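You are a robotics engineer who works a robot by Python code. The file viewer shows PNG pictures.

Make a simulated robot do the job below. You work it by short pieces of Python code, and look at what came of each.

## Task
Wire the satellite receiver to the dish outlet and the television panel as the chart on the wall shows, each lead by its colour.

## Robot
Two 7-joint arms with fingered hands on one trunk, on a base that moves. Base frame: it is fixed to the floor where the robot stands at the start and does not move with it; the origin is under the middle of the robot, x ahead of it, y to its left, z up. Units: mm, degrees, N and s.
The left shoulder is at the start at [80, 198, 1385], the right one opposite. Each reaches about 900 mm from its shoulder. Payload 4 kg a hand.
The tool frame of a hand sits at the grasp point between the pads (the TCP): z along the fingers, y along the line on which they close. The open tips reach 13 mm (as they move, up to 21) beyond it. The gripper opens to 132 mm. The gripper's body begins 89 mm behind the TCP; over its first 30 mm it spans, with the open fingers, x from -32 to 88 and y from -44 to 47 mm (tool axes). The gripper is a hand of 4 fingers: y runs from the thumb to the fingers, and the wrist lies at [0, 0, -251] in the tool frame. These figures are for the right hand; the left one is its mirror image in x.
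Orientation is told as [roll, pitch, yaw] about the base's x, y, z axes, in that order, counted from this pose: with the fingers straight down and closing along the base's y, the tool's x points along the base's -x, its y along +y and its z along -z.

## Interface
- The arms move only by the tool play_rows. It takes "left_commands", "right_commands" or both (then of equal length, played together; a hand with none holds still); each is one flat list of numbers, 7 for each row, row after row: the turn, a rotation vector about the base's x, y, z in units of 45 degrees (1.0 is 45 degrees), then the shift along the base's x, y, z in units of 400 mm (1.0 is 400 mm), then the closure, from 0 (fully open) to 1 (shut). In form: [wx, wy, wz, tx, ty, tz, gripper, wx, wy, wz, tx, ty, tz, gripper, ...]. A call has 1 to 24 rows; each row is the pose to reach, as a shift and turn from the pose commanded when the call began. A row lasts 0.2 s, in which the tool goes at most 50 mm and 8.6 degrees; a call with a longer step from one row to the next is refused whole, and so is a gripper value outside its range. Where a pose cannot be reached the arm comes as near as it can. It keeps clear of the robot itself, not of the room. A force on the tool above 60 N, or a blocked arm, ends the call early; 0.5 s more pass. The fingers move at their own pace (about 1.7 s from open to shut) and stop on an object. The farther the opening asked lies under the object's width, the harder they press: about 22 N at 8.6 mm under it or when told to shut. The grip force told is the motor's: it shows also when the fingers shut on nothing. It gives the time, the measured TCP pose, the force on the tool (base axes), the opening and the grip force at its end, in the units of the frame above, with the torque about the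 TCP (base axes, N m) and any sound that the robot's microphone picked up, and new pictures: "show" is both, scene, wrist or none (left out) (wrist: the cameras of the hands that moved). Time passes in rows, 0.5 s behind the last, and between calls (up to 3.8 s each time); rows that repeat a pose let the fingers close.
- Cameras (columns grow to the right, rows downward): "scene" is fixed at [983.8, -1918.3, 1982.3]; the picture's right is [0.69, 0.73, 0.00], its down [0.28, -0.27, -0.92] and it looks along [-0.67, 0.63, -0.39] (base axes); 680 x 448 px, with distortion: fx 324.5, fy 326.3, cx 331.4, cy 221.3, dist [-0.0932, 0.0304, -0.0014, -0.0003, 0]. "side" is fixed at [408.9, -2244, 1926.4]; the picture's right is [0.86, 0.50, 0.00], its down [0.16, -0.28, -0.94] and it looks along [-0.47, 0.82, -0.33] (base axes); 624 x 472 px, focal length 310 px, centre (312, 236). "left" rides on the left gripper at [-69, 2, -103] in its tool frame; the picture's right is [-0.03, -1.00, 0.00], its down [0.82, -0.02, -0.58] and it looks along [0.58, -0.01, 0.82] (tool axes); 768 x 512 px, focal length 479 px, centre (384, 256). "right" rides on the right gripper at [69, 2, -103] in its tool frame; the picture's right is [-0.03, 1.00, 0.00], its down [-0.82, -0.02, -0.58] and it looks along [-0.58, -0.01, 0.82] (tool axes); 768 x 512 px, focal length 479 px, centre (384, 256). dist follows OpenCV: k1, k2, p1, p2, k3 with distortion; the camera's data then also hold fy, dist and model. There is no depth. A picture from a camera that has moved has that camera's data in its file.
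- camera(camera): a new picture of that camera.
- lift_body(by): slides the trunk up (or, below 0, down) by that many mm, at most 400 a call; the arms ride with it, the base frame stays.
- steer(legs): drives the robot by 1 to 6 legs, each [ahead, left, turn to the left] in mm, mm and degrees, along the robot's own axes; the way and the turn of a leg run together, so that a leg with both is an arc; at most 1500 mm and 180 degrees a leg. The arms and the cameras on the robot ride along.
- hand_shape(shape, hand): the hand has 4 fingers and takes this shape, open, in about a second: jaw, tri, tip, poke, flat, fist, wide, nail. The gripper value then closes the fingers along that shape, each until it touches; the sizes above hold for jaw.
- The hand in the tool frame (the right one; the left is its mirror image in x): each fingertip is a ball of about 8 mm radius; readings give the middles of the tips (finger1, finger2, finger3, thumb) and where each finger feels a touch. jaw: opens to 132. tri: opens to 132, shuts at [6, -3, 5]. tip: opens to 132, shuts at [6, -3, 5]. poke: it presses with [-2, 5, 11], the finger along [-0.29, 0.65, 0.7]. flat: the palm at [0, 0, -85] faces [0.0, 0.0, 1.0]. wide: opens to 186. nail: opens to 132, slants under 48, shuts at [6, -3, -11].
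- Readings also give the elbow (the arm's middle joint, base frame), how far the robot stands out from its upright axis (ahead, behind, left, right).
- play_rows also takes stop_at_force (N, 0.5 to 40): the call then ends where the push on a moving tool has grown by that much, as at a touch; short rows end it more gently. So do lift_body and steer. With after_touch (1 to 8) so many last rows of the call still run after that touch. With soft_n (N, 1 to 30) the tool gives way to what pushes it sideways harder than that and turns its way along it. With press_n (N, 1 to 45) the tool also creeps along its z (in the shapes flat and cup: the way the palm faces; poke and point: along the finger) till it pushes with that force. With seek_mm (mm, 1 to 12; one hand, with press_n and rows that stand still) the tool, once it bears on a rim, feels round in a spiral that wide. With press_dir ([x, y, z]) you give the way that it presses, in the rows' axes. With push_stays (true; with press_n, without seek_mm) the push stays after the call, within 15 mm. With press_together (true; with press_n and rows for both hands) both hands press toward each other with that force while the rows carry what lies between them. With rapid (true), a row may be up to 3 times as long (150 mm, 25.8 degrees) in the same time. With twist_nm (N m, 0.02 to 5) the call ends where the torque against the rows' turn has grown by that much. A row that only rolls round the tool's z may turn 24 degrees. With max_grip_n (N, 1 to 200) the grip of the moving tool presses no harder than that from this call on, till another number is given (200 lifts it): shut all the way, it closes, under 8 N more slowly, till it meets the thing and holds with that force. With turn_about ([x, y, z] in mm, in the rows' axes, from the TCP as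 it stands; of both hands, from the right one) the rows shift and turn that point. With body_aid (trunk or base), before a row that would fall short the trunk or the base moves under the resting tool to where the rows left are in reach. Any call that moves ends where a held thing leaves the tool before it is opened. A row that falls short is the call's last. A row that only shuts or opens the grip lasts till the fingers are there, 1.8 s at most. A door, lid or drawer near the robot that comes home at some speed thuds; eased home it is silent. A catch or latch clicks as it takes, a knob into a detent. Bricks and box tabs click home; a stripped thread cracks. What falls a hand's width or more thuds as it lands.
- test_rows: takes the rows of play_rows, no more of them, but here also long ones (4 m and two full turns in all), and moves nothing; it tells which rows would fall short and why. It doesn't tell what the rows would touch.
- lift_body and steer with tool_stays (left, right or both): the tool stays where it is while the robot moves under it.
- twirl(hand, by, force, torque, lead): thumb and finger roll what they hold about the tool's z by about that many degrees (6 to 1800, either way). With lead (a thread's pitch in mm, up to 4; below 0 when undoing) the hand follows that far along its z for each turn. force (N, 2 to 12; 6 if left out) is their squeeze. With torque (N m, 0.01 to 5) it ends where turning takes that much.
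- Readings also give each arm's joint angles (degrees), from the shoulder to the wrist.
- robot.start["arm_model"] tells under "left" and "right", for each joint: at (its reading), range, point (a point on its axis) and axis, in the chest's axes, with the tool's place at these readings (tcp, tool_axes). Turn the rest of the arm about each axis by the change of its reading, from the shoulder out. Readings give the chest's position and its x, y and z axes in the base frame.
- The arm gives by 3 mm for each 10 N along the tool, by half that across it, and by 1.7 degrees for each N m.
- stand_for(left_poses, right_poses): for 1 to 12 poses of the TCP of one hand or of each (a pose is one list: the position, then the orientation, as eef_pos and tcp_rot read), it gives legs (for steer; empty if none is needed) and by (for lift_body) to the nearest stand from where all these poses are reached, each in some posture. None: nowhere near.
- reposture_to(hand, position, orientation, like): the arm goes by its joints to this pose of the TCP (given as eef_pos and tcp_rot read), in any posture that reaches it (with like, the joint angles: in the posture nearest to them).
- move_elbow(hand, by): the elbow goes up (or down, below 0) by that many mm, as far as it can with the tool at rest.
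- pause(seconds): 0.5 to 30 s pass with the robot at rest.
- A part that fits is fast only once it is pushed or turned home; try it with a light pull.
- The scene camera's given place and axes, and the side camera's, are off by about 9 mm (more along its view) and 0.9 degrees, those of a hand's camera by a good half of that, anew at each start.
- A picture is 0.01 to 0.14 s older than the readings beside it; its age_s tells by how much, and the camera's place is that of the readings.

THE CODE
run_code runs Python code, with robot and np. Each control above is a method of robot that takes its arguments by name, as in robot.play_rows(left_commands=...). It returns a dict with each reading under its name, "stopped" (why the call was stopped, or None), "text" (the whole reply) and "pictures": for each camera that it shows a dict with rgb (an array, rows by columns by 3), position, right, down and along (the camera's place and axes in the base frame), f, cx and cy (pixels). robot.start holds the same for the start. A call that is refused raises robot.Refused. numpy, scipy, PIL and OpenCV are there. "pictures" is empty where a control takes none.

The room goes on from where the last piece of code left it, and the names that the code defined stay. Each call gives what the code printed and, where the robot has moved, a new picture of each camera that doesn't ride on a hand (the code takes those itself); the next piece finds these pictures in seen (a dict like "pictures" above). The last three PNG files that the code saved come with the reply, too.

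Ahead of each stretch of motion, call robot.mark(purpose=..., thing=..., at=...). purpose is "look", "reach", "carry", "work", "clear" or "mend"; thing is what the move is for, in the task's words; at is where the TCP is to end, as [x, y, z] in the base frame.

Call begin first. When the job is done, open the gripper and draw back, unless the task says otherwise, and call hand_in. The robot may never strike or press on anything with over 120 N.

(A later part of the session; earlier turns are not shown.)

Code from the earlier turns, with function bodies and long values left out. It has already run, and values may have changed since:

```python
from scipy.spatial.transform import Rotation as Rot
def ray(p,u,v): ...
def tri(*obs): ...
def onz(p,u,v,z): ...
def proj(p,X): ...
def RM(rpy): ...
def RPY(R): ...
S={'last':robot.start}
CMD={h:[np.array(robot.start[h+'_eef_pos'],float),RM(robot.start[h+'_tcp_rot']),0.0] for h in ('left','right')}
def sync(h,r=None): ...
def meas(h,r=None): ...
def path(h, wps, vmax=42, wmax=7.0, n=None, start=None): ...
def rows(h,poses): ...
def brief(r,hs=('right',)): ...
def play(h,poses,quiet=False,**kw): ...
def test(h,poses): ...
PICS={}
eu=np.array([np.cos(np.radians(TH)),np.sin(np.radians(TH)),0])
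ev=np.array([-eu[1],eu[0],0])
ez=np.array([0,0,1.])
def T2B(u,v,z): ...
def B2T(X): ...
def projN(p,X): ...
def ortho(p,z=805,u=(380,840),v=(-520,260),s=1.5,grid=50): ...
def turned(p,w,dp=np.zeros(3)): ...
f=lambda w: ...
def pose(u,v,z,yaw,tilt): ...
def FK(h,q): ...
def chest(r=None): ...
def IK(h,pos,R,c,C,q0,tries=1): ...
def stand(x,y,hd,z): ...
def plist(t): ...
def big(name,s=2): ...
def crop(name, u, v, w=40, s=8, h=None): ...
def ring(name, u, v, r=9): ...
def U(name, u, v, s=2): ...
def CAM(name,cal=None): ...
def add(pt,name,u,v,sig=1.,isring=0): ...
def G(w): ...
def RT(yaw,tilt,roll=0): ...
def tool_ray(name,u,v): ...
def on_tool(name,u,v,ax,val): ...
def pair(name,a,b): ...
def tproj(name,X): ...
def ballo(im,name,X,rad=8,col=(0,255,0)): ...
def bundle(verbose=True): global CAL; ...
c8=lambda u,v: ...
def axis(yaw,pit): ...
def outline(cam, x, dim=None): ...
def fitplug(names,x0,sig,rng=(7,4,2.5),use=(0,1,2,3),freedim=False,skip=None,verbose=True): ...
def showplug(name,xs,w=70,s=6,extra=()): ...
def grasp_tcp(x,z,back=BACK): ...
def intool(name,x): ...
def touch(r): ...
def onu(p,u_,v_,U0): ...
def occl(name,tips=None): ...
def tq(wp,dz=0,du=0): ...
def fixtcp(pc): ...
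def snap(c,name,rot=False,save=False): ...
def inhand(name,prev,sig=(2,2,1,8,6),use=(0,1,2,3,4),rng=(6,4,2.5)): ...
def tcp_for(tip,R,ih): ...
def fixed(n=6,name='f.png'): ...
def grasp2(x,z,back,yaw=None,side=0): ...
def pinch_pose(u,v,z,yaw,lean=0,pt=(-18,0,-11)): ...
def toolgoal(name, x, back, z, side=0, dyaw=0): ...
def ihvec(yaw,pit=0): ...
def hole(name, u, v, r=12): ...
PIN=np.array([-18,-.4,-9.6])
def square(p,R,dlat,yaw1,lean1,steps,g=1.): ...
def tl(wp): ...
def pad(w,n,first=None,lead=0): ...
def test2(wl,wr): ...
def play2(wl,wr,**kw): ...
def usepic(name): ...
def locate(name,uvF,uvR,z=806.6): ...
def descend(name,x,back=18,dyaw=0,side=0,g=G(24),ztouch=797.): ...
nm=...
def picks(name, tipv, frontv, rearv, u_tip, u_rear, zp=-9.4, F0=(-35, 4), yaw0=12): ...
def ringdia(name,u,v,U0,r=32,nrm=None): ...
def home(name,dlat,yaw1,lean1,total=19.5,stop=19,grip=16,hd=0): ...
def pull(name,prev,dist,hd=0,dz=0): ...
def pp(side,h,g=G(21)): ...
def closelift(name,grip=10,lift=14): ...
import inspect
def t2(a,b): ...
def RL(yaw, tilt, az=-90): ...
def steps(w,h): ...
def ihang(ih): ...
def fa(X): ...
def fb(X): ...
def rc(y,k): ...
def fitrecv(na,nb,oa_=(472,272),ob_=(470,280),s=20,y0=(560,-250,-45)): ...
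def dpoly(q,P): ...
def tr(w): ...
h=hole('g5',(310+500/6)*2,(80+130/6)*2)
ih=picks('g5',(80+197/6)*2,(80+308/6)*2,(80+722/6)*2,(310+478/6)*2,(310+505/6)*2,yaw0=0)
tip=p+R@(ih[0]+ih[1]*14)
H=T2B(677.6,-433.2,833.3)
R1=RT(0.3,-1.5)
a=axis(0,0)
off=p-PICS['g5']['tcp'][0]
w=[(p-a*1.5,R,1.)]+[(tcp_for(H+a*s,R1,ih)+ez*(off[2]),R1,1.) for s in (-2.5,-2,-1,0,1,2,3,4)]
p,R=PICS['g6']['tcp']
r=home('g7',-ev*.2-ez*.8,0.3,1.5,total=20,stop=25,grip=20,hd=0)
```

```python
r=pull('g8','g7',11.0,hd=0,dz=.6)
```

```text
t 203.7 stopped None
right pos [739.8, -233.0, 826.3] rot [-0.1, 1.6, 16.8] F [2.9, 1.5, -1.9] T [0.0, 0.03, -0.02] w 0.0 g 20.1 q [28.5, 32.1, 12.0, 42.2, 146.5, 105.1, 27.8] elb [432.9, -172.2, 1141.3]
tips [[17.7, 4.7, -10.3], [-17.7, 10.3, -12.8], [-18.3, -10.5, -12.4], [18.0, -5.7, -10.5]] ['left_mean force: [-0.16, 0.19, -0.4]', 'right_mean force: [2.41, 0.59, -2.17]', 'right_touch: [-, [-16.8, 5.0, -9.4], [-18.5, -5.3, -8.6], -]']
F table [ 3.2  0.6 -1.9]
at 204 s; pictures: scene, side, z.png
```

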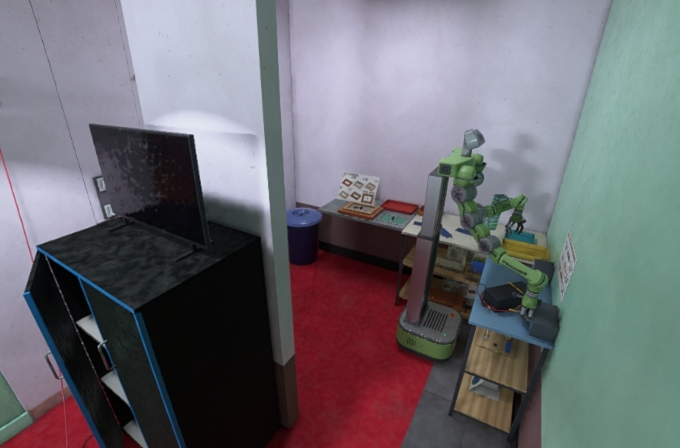

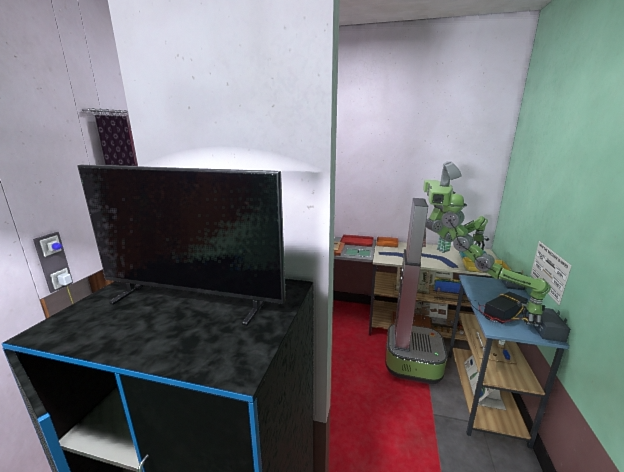

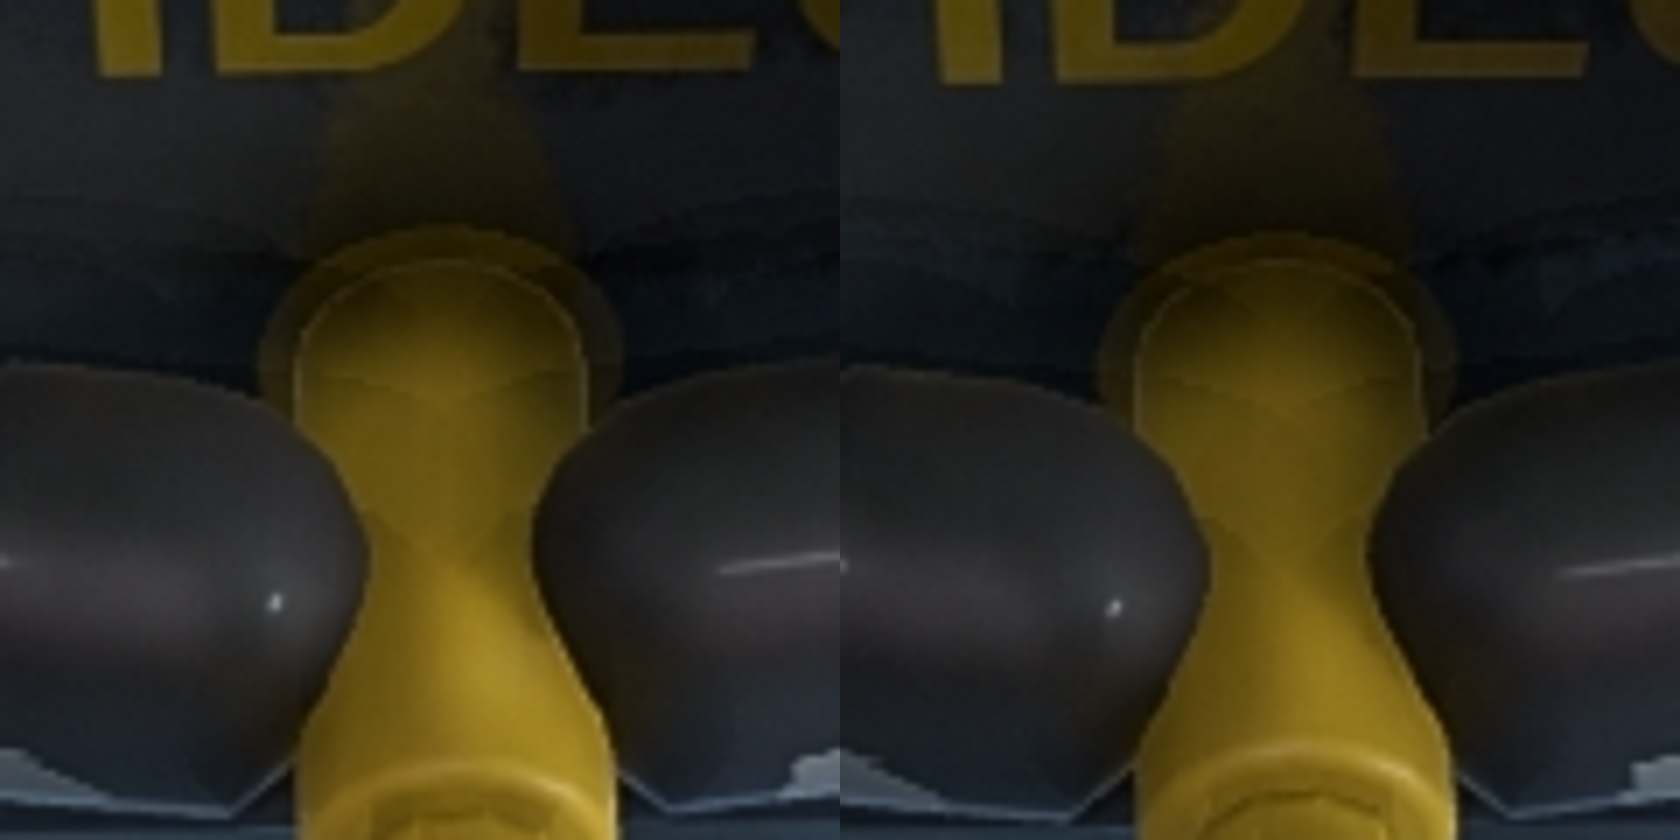

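```python
p,R,_=CMD['right'];g=G(28)
robot.mark(purpose='clear',thing='yellow lead',at=[float(v) for v in p+ez*70])
r=play('right',[(p+eu*1.2,R,g)])
ph=T2B(512,-335,950)
wr=path('right',[(p+ez*40-eu*3,RT(0,0),g),(T2B(628,-428,915),RT(4,0),G(40)),(T2B(570,-385,950),RT(25,0),G(60)),(ph,RT(45,0),G(80))],n=14,vmax=30)
print(steps(wr,'right'),tr(wr))
robot.mark(purpose='mend',thing='satellite receiver',at=[float(v) for v in ph-ez*85])
r=play('right',wr);touch(r)
r=robot.hand_shape(shape='jaw',hand='right');S['last']=r;CMD['right'][2]=0.;brief(r,('right',));touch(r)
snap('right','n0');big('n0');fixed()
```

```text
t 204.4 stopped None
right pos [739.1, -236.2, 825.9] rot [-0.1, 1.6, 16.8] F [-0.4, -0.2, 0.0] T [-0.04, 0.01, -0.02] w 16.0 g 0.1 q [28.5, 32.5, 11.8, 41.9, 146.5, 104.9, 27.9] elb [434.3, -171.2, 1145.2]
(np.float64(21.574522792190415), np.float64(5.03405531817776)) every row is in reach
t 208.5 stopped None
right pos [588.0, -177.0, 951.3] rot [-0.3, -0.1, 61.7] F [-0.3, -0.2, -1.2] T [0.0, 0.02, 0.02] w 79.7 g 0.1 q [25.5, -22.8, 63.5, 72.6, 121.2, 146.8, -40.0] elb [277.7, -134.4, 1121.3]
tips [[17.6, 48.4, 4.7], [-17.2, 48.3, 5.0], [-17.6, -48.1, 5.8], [19.2, -47.6, 4.2]] []
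t 209.4 stopped None
right pos [587.9, -177.1, 951.3] rot [-0.3, -0.1, 61.7] F [0.3, 0.4, -0.7] T [-0.01, 0.01, -0.04] w 127.0 g 0.0 q [25.5, -22.8, 63.5, 72.6, 121.2, 146.8, -40.0] elb [277.7, -134.4, 1121.3]
tips [[18.0, 73.5, 5.2], [-18.0, 74.0, 4.7], [-17.0, -74.2, 4.8], [18.9, -73.2, 5.3]] []
at 209 s; pictures: scene, side, n0.png, f.png
```

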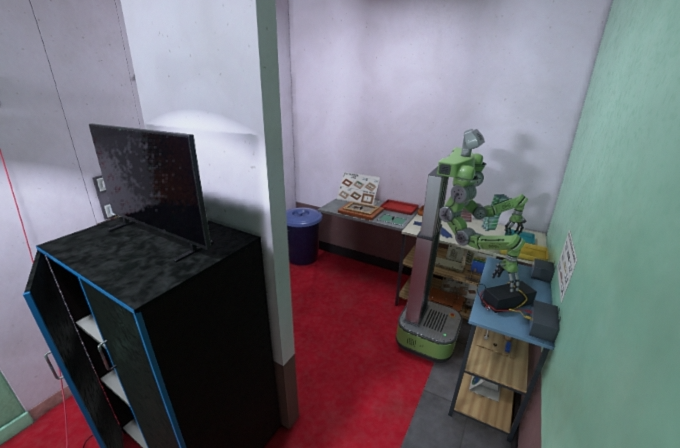

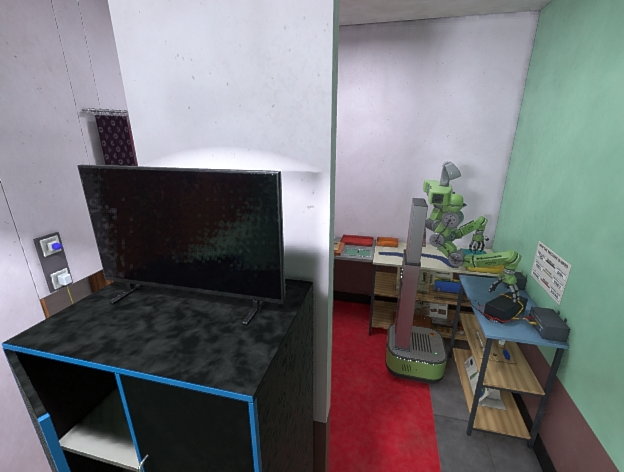

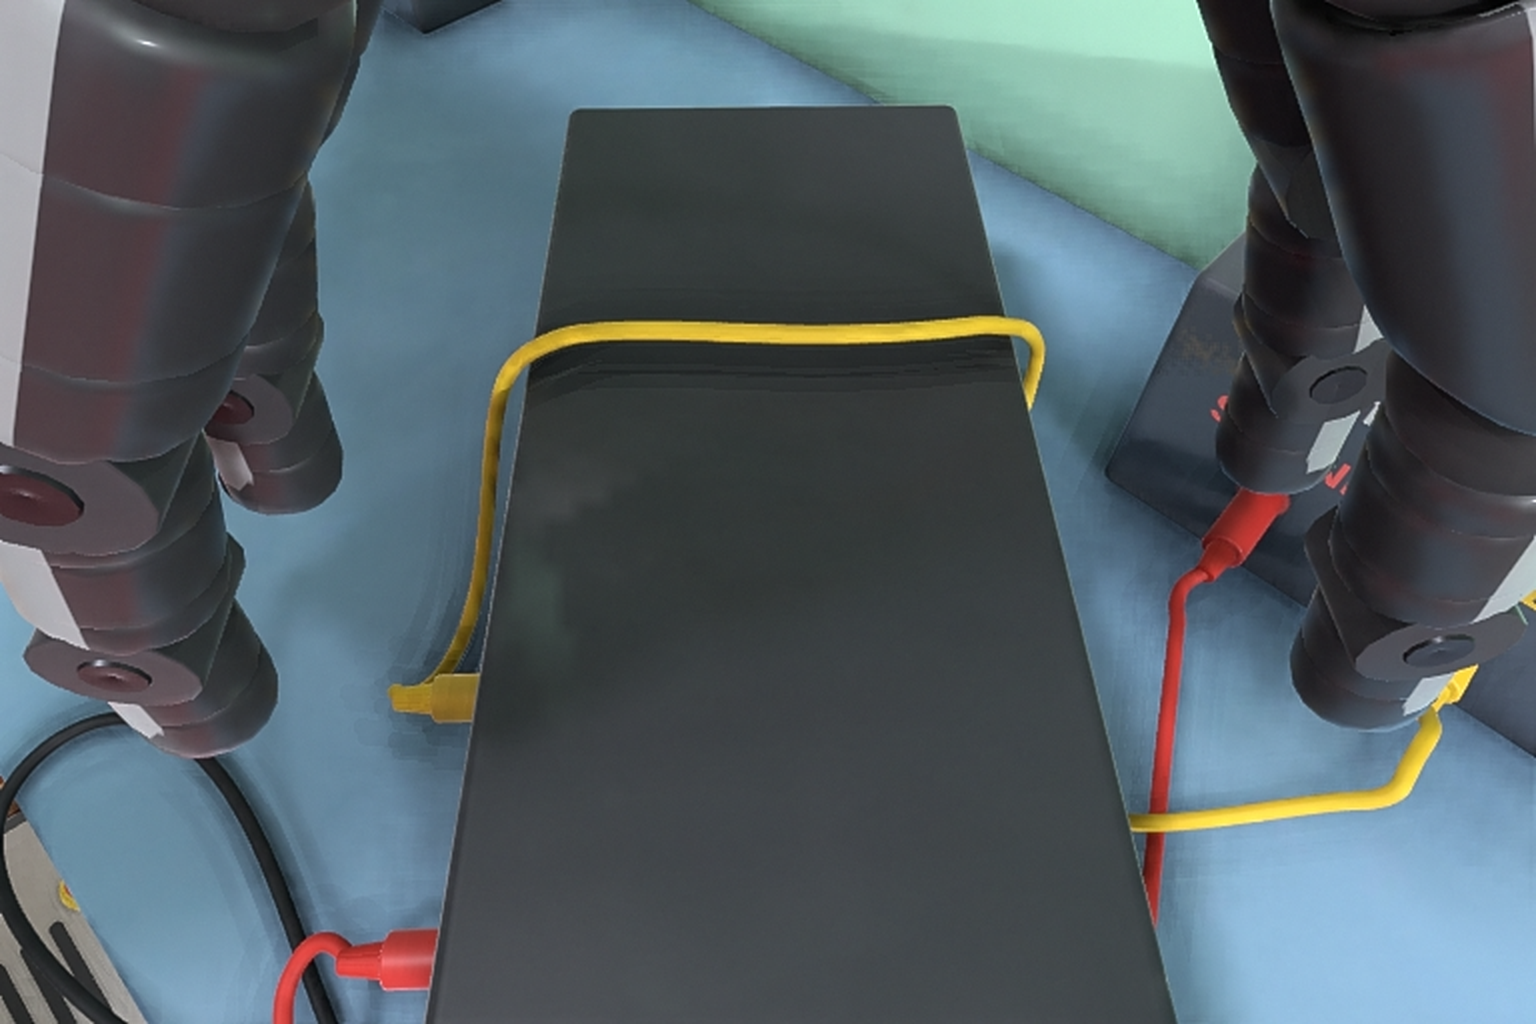

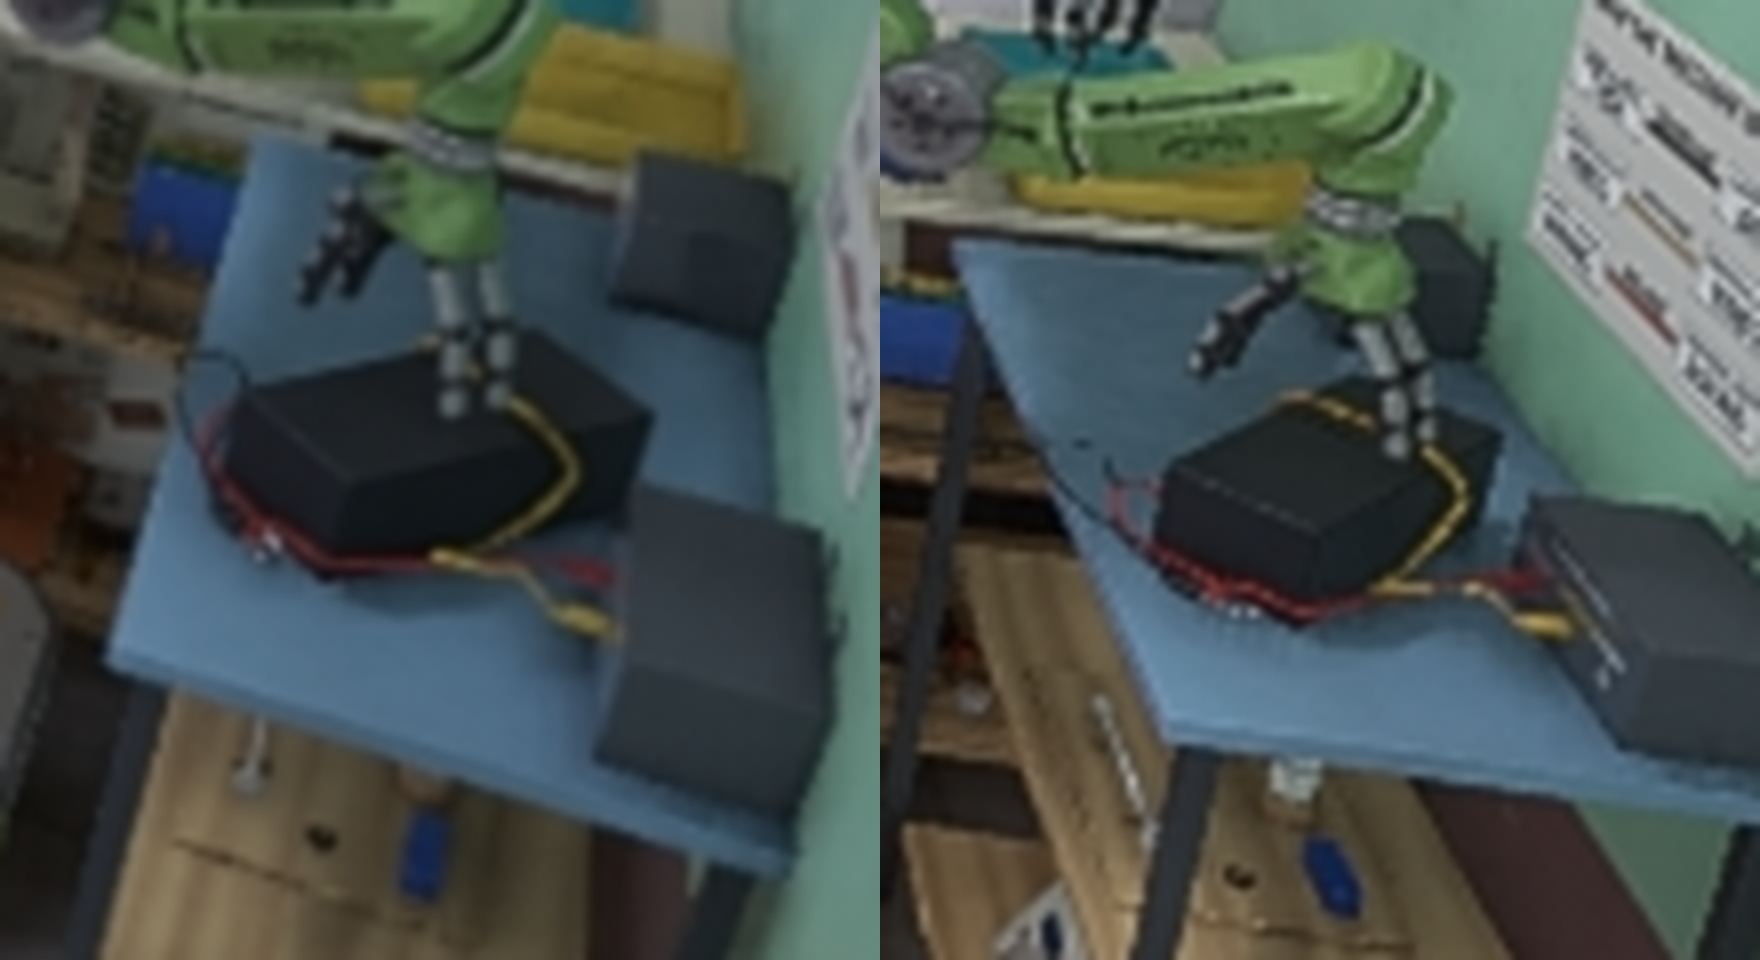

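```python
P={k:B2T(onz(*U('n0',*q),890.7))[:2] for k,q in dict(FL=(570,110),BL=(955,106),F2=(428,1020),B2=(1177,1020)).items()};print(P)
d=(P['FL']-P['F2'])+(P['BL']-P['B2']);d/=np.linalg.norm(d);ry=np.degrees(np.arctan2(d[1],d[0]))-90;nrm=np.array([d[1],-d[0]])
print('yaw',ry,'width',(P['BL']-P['FL'])@nrm,(P['B2']-P['F2'])@nrm)
c=(P['FL']+P['BL'])/2-d*139;c+=nrm*(((P['F2']+P['B2'])/2-c)@nrm)*.6;print('centre',c)
def loc(X): return np.array([(X[:2]-c)@nrm,(X[:2]-c)@d])
print('cord back edge',loc(B2T(onz(*U('n0',1005,326),895))),'front',loc(B2T(onz(*U('n0',535,348),893))))
print('yellow plug',loc(B2T(onz(*U('n0',450,698),833))),'red plug',loc(B2T(onz(*U('n0',410,960),833))))
lv=-62
def gp(c_,yw,z): 
    dd=np.array([-np.sin(np.radians(yw)),np.cos(np.radians(yw))]);q=c_+dd*lv;return T2B(q[0],q[1],z),RT(yw+90,0)
c1=np.array([546.,-178.]);y1=0.
o=np.linalg.solve(np.eye(2)-Rot.from_euler('z',y1-ry,degrees=True).as_matrix()[:2,:2],c1-Rot.from_euler('z',y1-ry,degrees=True).as_matrix()[:2,:2]@c);print('pivot',o)
def slide(f,z=868):
    M=Rot.from_euler('z',(y1-ry)*f,degrees=True).as_matrix()[:2,:2];return gp(o+M@(c-o),ry+(y1-ry)*f,z)
print([np.round(B2T(slide(f)[0])) for f in (0,.5,1)])
print(tr([(*slide(f),0.) for f in (0,.25,.5,.75,1)]))
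```

```text
{'FL': array([ 612.4, -153.8]), 'BL': array([ 696.2, -236.6]), 'F2': array([ 439.4, -330.2]), 'B2': array([ 520.3, -414.3])}
yaw -44.56370638275705 width 117.75048341725179 116.67344037403457
centre [ 556.7 -294.2]
cord back edge [56.2 38.4] front [-57.4  35.6]
yellow plug [-83.4 -27.2] red plug [-82.  -88.2]
pivot [ 409.5 -249.2]
[array([ 513., -338.,  868.]), array([ 539., -292.,  868.]), array([ 546., -240.,  868.])]
every row is in reach
at 209 s; pictures: scene, side
```

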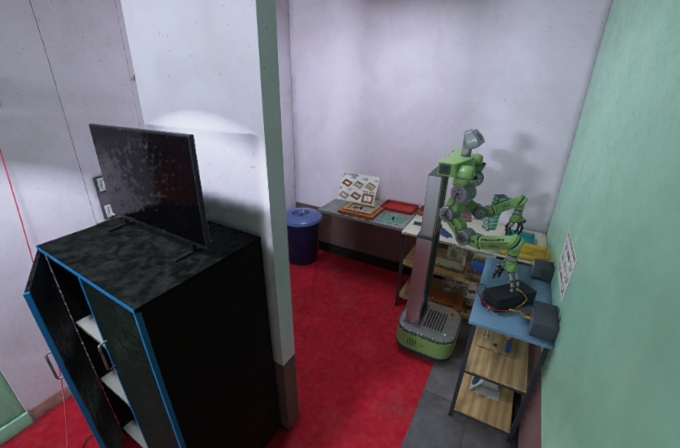

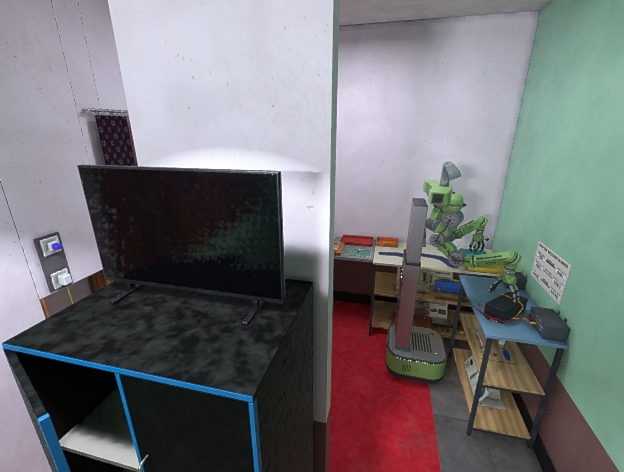

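```python
usepic('n0');p0,R0=slide(0)
robot.mark(purpose='mend',thing='satellite receiver',at=[float(v) for v in p0])
play('right',path('right',[(p0+ez*44,R0,0.)],n=4),quiet=True)
r=play('right',[(p0+ez*dz,R0,0.) for dz in (36,27,18,9,3,0)],stop_at_force=4);touch(r)
if not r['stopped']:
    r=play('right',[(p0,R0,G(100))],max_grip_n=200);touch(r)
    r=play('right',[(p0,R0,G(100))]*2,quiet=True) if r['right_gripper_force']<12 else r
    brief(r,('right',));touch(r)
snap('right','n1');big('n1')
```

```text
t 212.9 stopped None
right pos [587.6, -180.0, 867.2] rot [-0.1, 0.1, 61.8] F [0.3, -1.5, 1.5] T [-0.01, -0.02, -0.01] w 131.2 g 0.1 q [25.7, -16.8, 45.7, 74.6, 134.2, 128.6, -27.3] elb [272.3, -133.7, 1088.4]
tips [[18.0, 73.5, 5.2], [-18.0, 74.0, 4.7], [-17.0, -74.2, 4.8], [19.4, -75.0, 4.4]] ['right_touch: [-, [-18.0, 59.9, -21.9], [-17.8, -59.2, -22.0], [18.6, -59.6, -22.1]]']
t 213.6 stopped None
right pos [587.4, -180.2, 867.3] rot [-0.2, 0.1, 61.7] F [1.6, -0.7, 2.3] T [0.04, 0.04, -0.01] w 124.3 g 21.7 q [25.7, -17.0, 45.7, 74.8, 134.3, 128.4, -27.2] elb [265.7, -133.0, 1088.1]
tips [[18.0, 66.2, 4.9], [-17.8, 66.3, 6.1], [-17.2, -70.9, 5.7], [19.1, -69.4, 6.5]] ['left_mean force: [-0.1, -0.12, -0.03]', 'right_mean force: [-0.06, -0.33, 1.0]', 'right_touch: [[17.7, 59.2, -21.6], [-17.5, 59.1, -21.7], [-18.1, -61.0, -22.3], [19.5, -61.6, -21.2]]']
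t 213.6 stopped None
right pos [587.4, -180.2, 867.3] rot [-0.2, 0.1, 61.7] F [1.6, -0.7, 2.3] T [0.04, 0.04, -0.01] w 124.3 g 21.7 q [25.7, -17.0, 45.7, 74.8, 134.3, 128.4, -27.2] elb [265.7, -133.0, 1088.1]
tips [[18.0, 66.2, 4.9], [-17.8, 66.3, 6.1], [-17.2, -70.9, 5.7], [19.1, -69.4, 6.5]] ['left_mean force: [-0.1, -0.12, -0.03]', 'right_mean force: [-0.06, -0.33, 1.0]', 'right_touch: [[17.7, 59.2, -21.6], [-17.5, 59.1, -21.7], [-18.1, -61.0, -22.3], [19.5, -61.6, -21.2]]']
at 214 s; pictures: scene, side, n1.png
```

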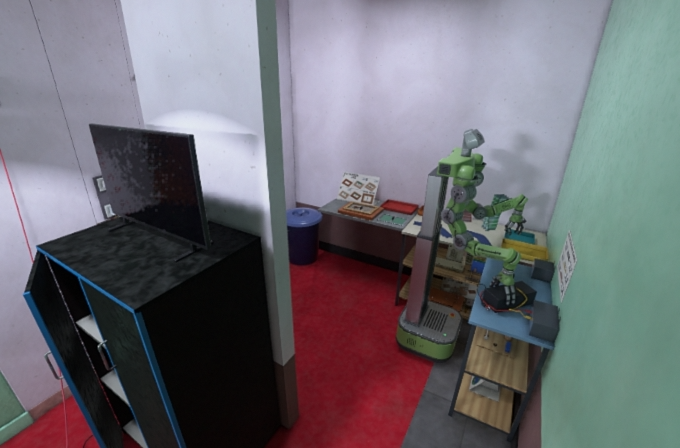

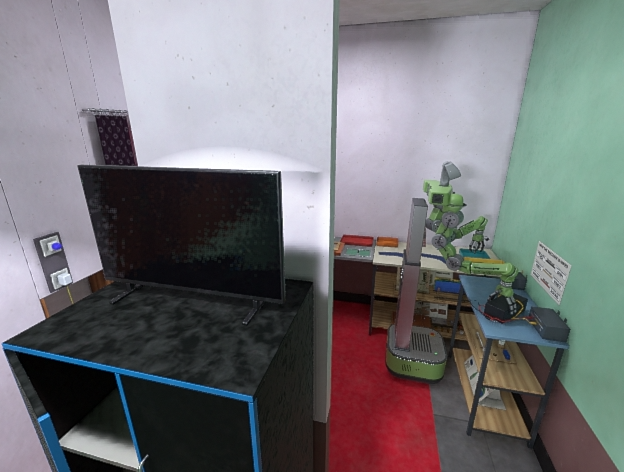

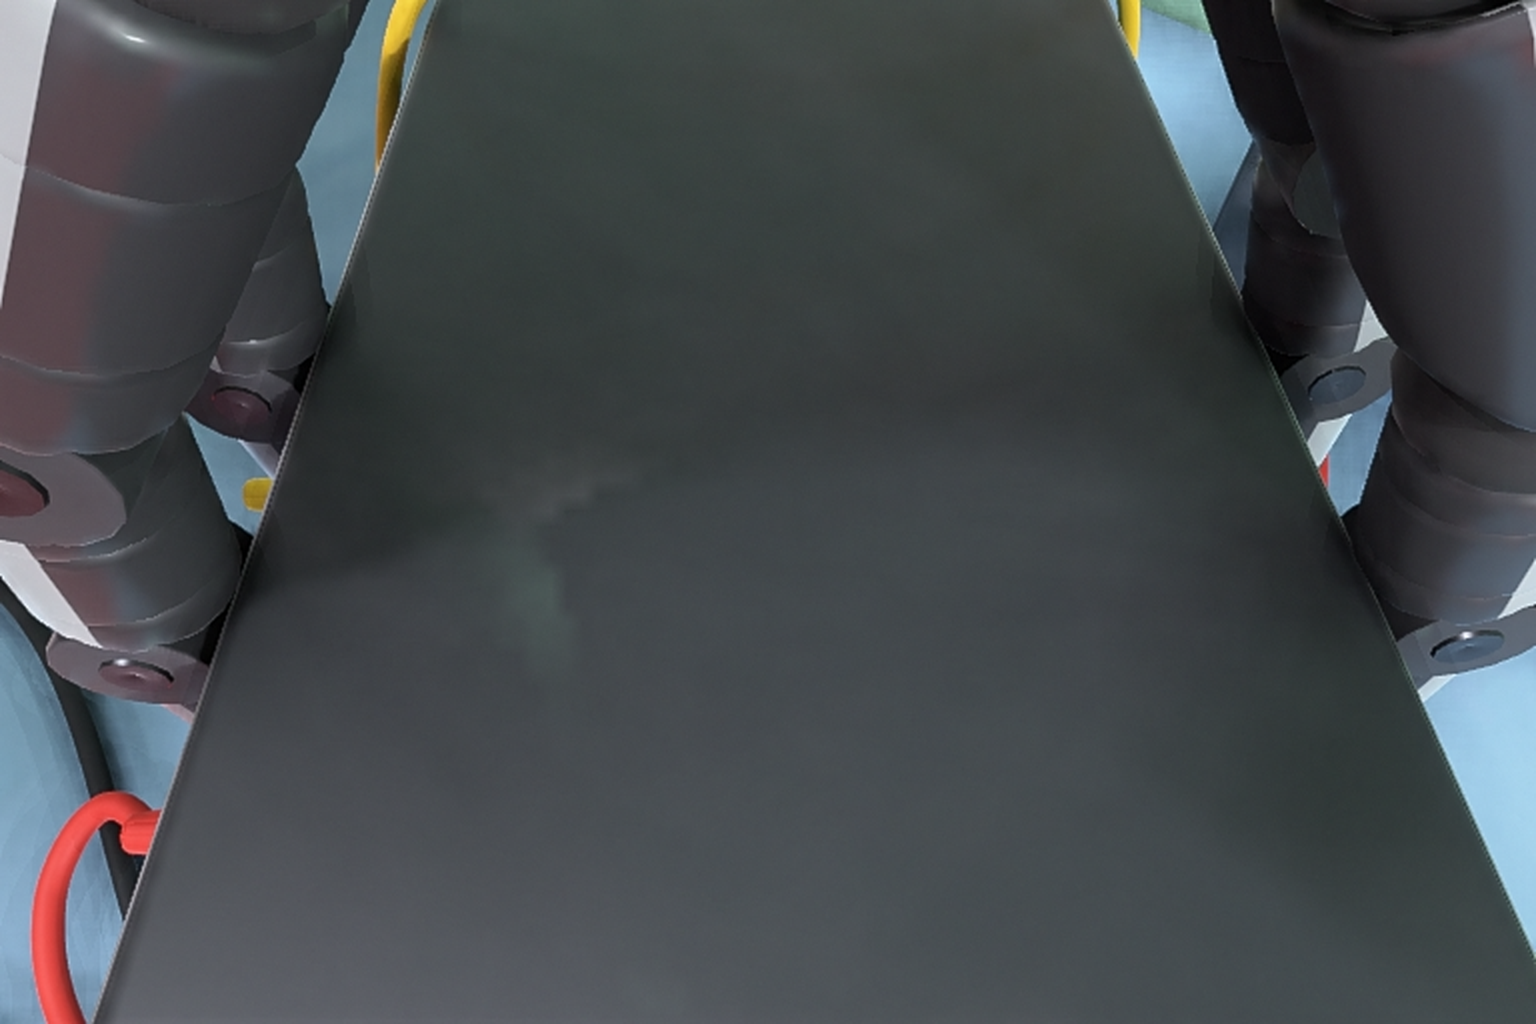

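```python
robot.mark(purpose='mend',thing='satellite receiver',at=[float(v) for v in slide(1)[0]])
w=[(*slide(f,868.5),G(100)) for f in np.r_[.03,np.arange(.09,.73,.07),.75]]
r=play('right',w,stop_at_force=22);touch(r);print('F table',B2T(np.array(r['right_ft_force'])))
snap('right','n2');big('n2');fixed()
```

```text
Traceback (most recent call last):
  File "code110", line 3, in <module>
    r=play('right',w,stop_at_force=22);touch(r);print('F table',B2T(np.array(r['right_ft_force'])))
  File "code3", line 38, in play
    r=robot.play_rows(**{h+'_commands':rows(h,ch)},**kw);S['last']=r
Refused: row 1 steps farther than a row can; nothing moved
at 214 s; pictures: scene, side
```

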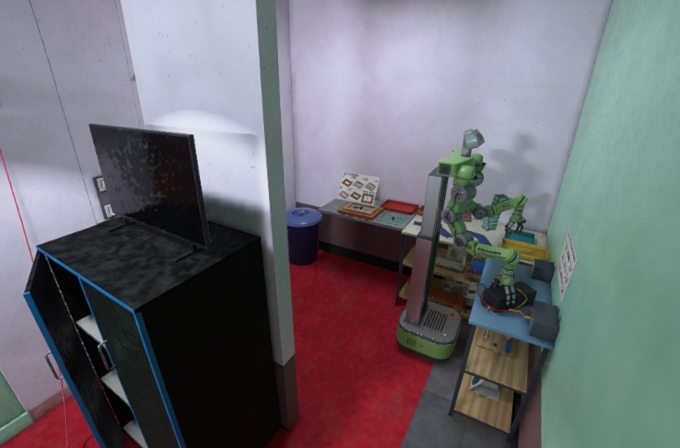

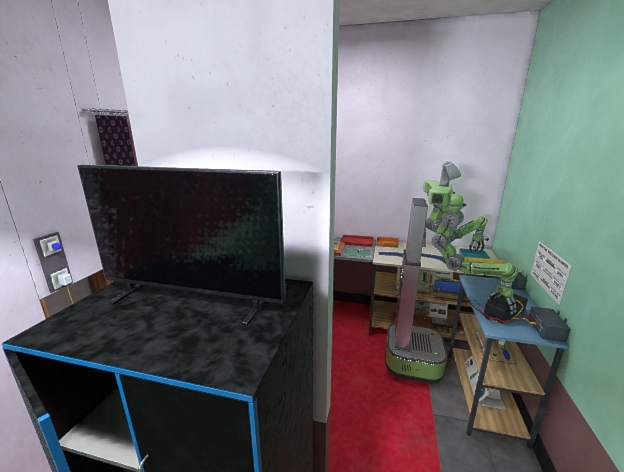

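```python
print(R0,CMD['right'])
names=set()
for k,v in list(globals().items()):
    if inspect.isfunction(v):
        def nm(co):
            s=set(co.co_names)
            for cc in co.co_consts:
                if inspect.iscode(cc): s|=nm(cc)
            return s
        names|={(n,k) for n in nm(v.__code__) if n in globals() and not callable(globals()[n]) and not inspect.ismodule(globals()[n])}
from collections import defaultdict
dd_=defaultdict(list)
for n,k in names: dd_[n].append(k)
for n in dd_: print(n,dd_[n])
```

```text
[[-0.5 -0.9  0. ]
 [-0.9  0.5  0. ]
 [ 0.   0.  -1. ]] [array([ 587.9, -179.7,  868. ]), array([[-0.5, -0.9,  0. ],
       [-0.9,  0.5,  0. ],
       [ 0. ,  0. , -1. ]]), 0.24242424242424243]
AM ['FK', 'IK']
r_ ['home', 'f', 'ringdia', 'path', 'bundle', 'fitplug', 'inhand', 'descend', 'IK']
eu ['onu', 'ortho', 'tq', 'T2B', 'square', 'B2T']
robot ['fixed2', 'tl', 'descend', 'tq', 't2', 'fixed', 'play2', 'snap', 'tr', 'play', 'test', 'test2']
OBS ['bundle', 'add']
PICS ['occl', 'inhand', 'usepic', 'tool_ray', 'picks', 'intool', 'ring', 'tproj', 'ringdia', 'big', 'hole', 'bundle', 'CAM', 'snap', 'crop', 'fitplug']
CMD ['usepic', 'home', 'closelift', 'play', 'pull', 'steps', 'path', 'play2', 'rows', 'sync']
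DIM ['outline', 'fitplug']
PIN ['square']
ev ['B2T', 'ortho', 'home', 'T2B']
S ['play', 'chest', 'play2', 'sync', 'occl', 'meas', 'descend']
ry ['slide']
TH ['RT', 'pose', 'inhand', 'axis']
sc ['fa']
x ['ringdia', 'fitplug', 'fitrecv', 'IK', 'bundle', 'picks']
DB ['fb']
ez ['RL', 'T2B', 'ortho', 'descend', 'tq', 'pull', 'closelift']
CAL ['bundle', 'CAM']
y1 ['slide']
ZP ['pp']
c ['loc', 'slide']
DA ['fa']
PTS ['bundle']
TIPOBS ['bundle']
lv ['gp']
F ['picks']
MR ['fixtcp']
sd ['fb']
lean ['pp']
R0 ['RPY', 'RM']
lf ['pp']
d ['loc']
INH ['inhand']
nrm ['loc']
seen ['f']
kn ['f']
P0 ['pp']
Mp ['fixtcp']
yaw ['pp']
o ['slide']
a ['picks']
at 214 s; pictures: none, as the robot has not moved
```

```python
R0=np.diag([-1.,1.,-1.])
assert np.degrees(Rot.from_matrix(RM(S['last']['right_tcp_rot'])@CMD['right'][1].T).magnitude())<1
w=[(*slide(f,868.5),G(100)) for f in np.r_[.03,np.arange(.09,.73,.07),.75]]
print(steps(w,'right'))
robot.mark(purpose='mend',thing='satellite receiver',at=[float(v) for v in slide(1)[0]])
r=play('right',w,stop_at_force=22);touch(r);print('F table',B2T(np.array(r['right_ft_force'])))
snap('right','n2');big('n2');fixed()
```

```text
(np.float64(7.446343695495953), np.float64(3.1194594467930163))
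t 217.4 stopped None
right pos [600.3, -105.0, 869.3] rot [0.1, 0.0, 93.6] F [7.1, -7.2, 1.9] T [0.1, 0.23, -0.64] w 121.8 g 21.9 q [14.1, -16.4, 48.1, 71.2, 134.5, 128.0, -47.3] elb [277.3, -120.3, 1092.8]
tips [[17.4, 65.9, 5.9], [-17.9, 65.2, 5.7], [-17.9, -65.9, 7.1], [19.6, -67.5, 6.0]] ['right_touch: [[19.7, 60.0, -19.7], [-17.9, 59.9, -19.9], [-19.1, -59.4, -19.9], [19.1, -59.5, -20.6]]']
F table [ 4.8 -8.9  1.9]
at 217 s; pictures: scene, side, n2.png, f.png
```

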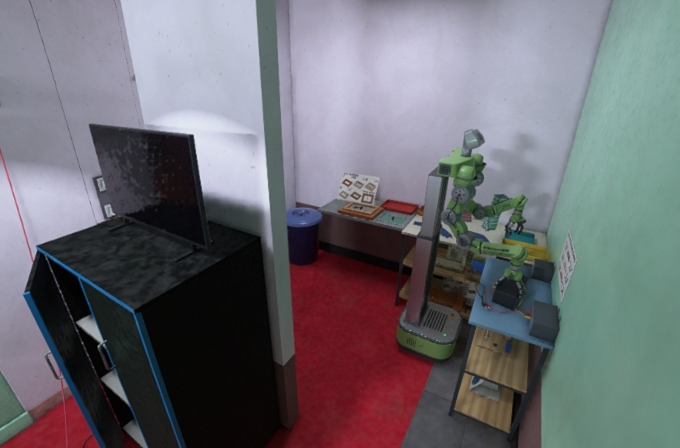

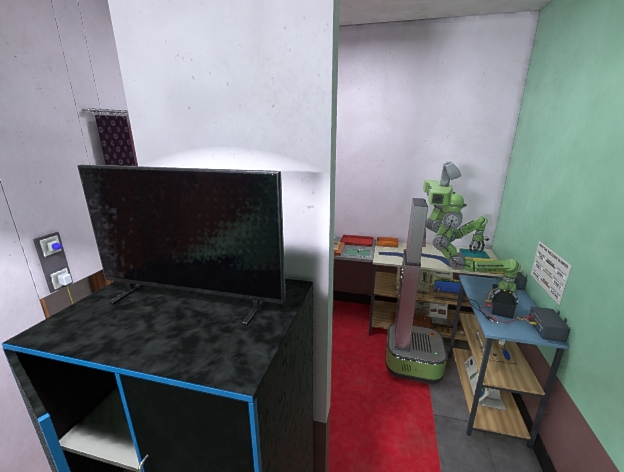

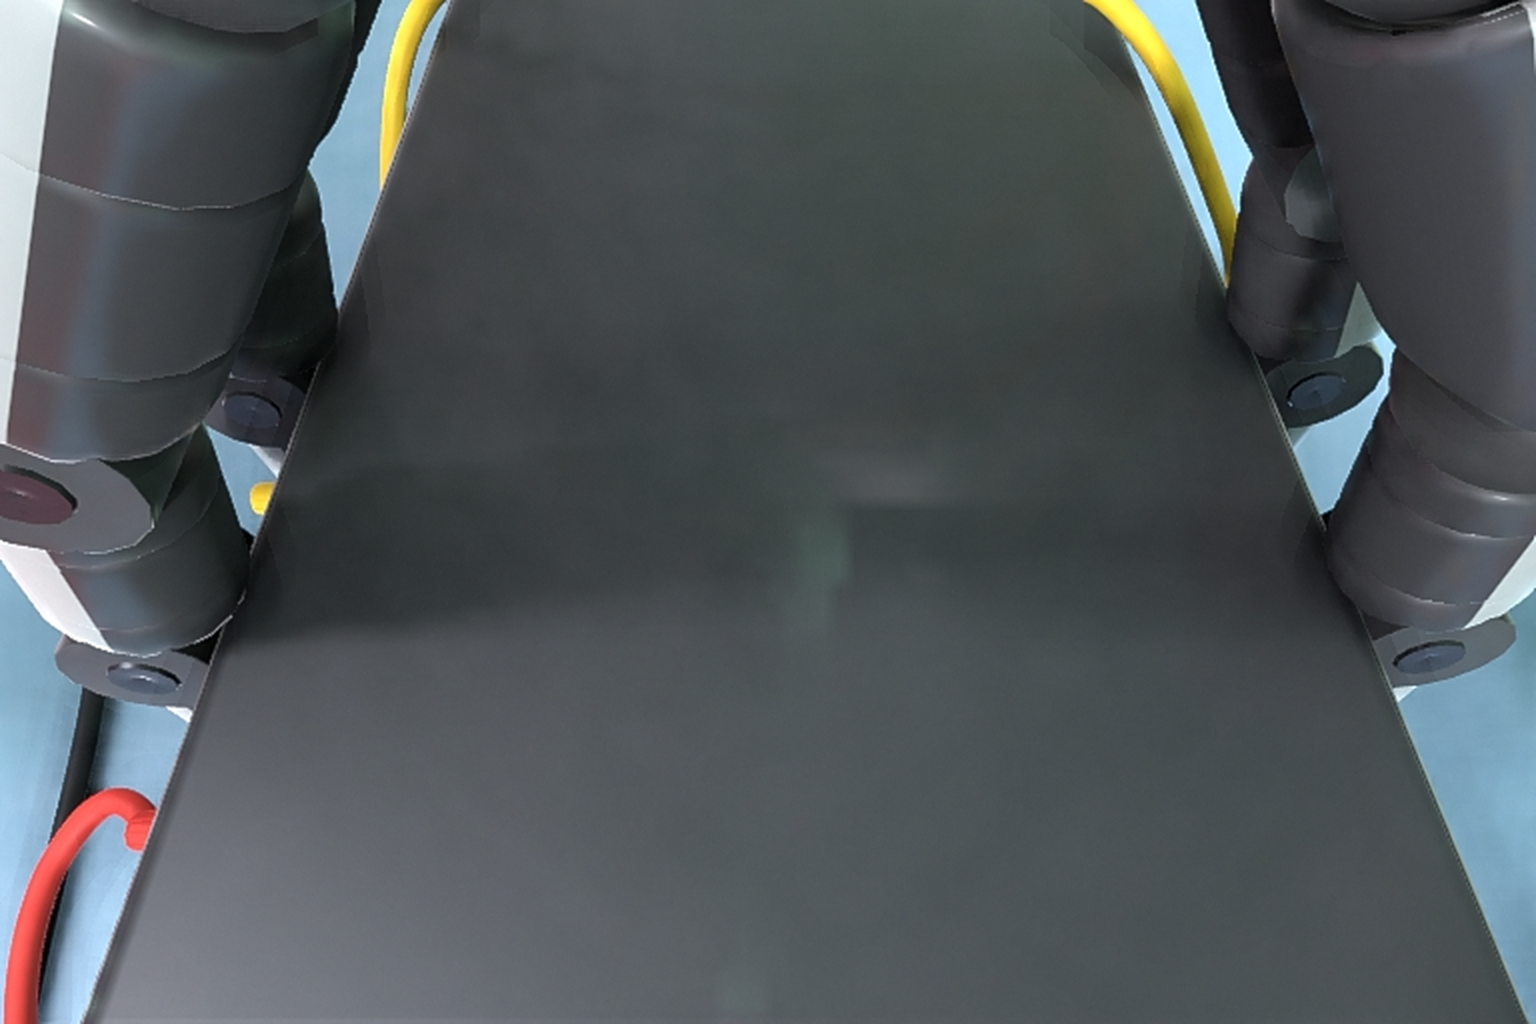

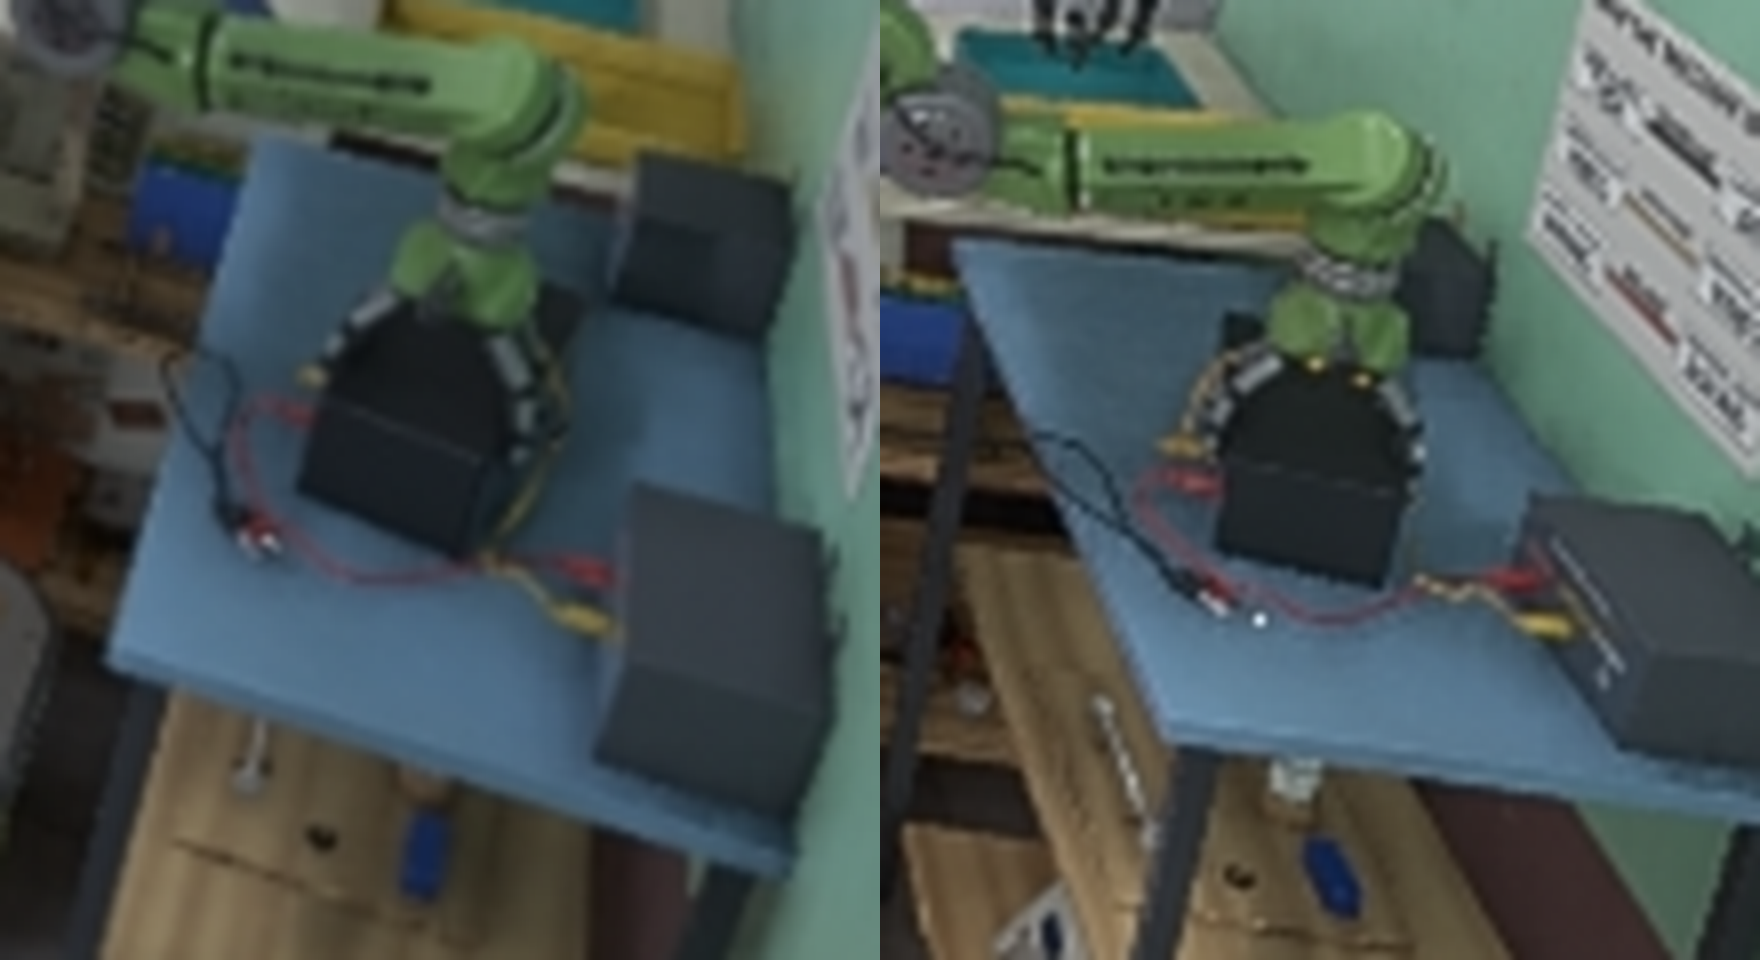

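```python
w=[(*slide(f,868.5),G(100)) for f in (.79,.85,.91,.97,1.01,1.03)]
r=play('right',w,stop_at_force=8);touch(r);print('F table',B2T(np.array(r['right_ft_force'])),B2T(np.array(r['right_eef_pos'])))
snap('right','n3');big('n3');fixed()
```

```text
t 218.6 stopped stopped in row 3 (right hand): the force on the tool changed by as much as was asked; the commanded pose now lies on the row's line, as far along as the tool got
right pos [599.7, -94.4, 869.7] rot [0.2, -0.1, 96.6] F [1.1, 3.3, -3.2] T [0.01, 0.0, 0.03] w 121.7 g 22.0 q [13.2, -16.4, 48.3, 71.0, 134.6, 128.0, -49.1] elb [279.7, -119.0, 1095.1]
tips [[17.4, 65.9, 5.9], [-17.9, 65.2, 5.7], [-17.9, -65.9, 7.1], [18.9, -65.6, 6.4]] ['right_touch: [[19.2, 60.8, -20.0], [-17.8, 59.3, -20.4], [-18.4, -59.8, -20.2], [19.5, -59.6, -19.0]]']
F table [ 2.   2.9 -3.2] [ 548.6 -259.9  869.7]
at 219 s; pictures: scene, side, n3.png, f.png
```

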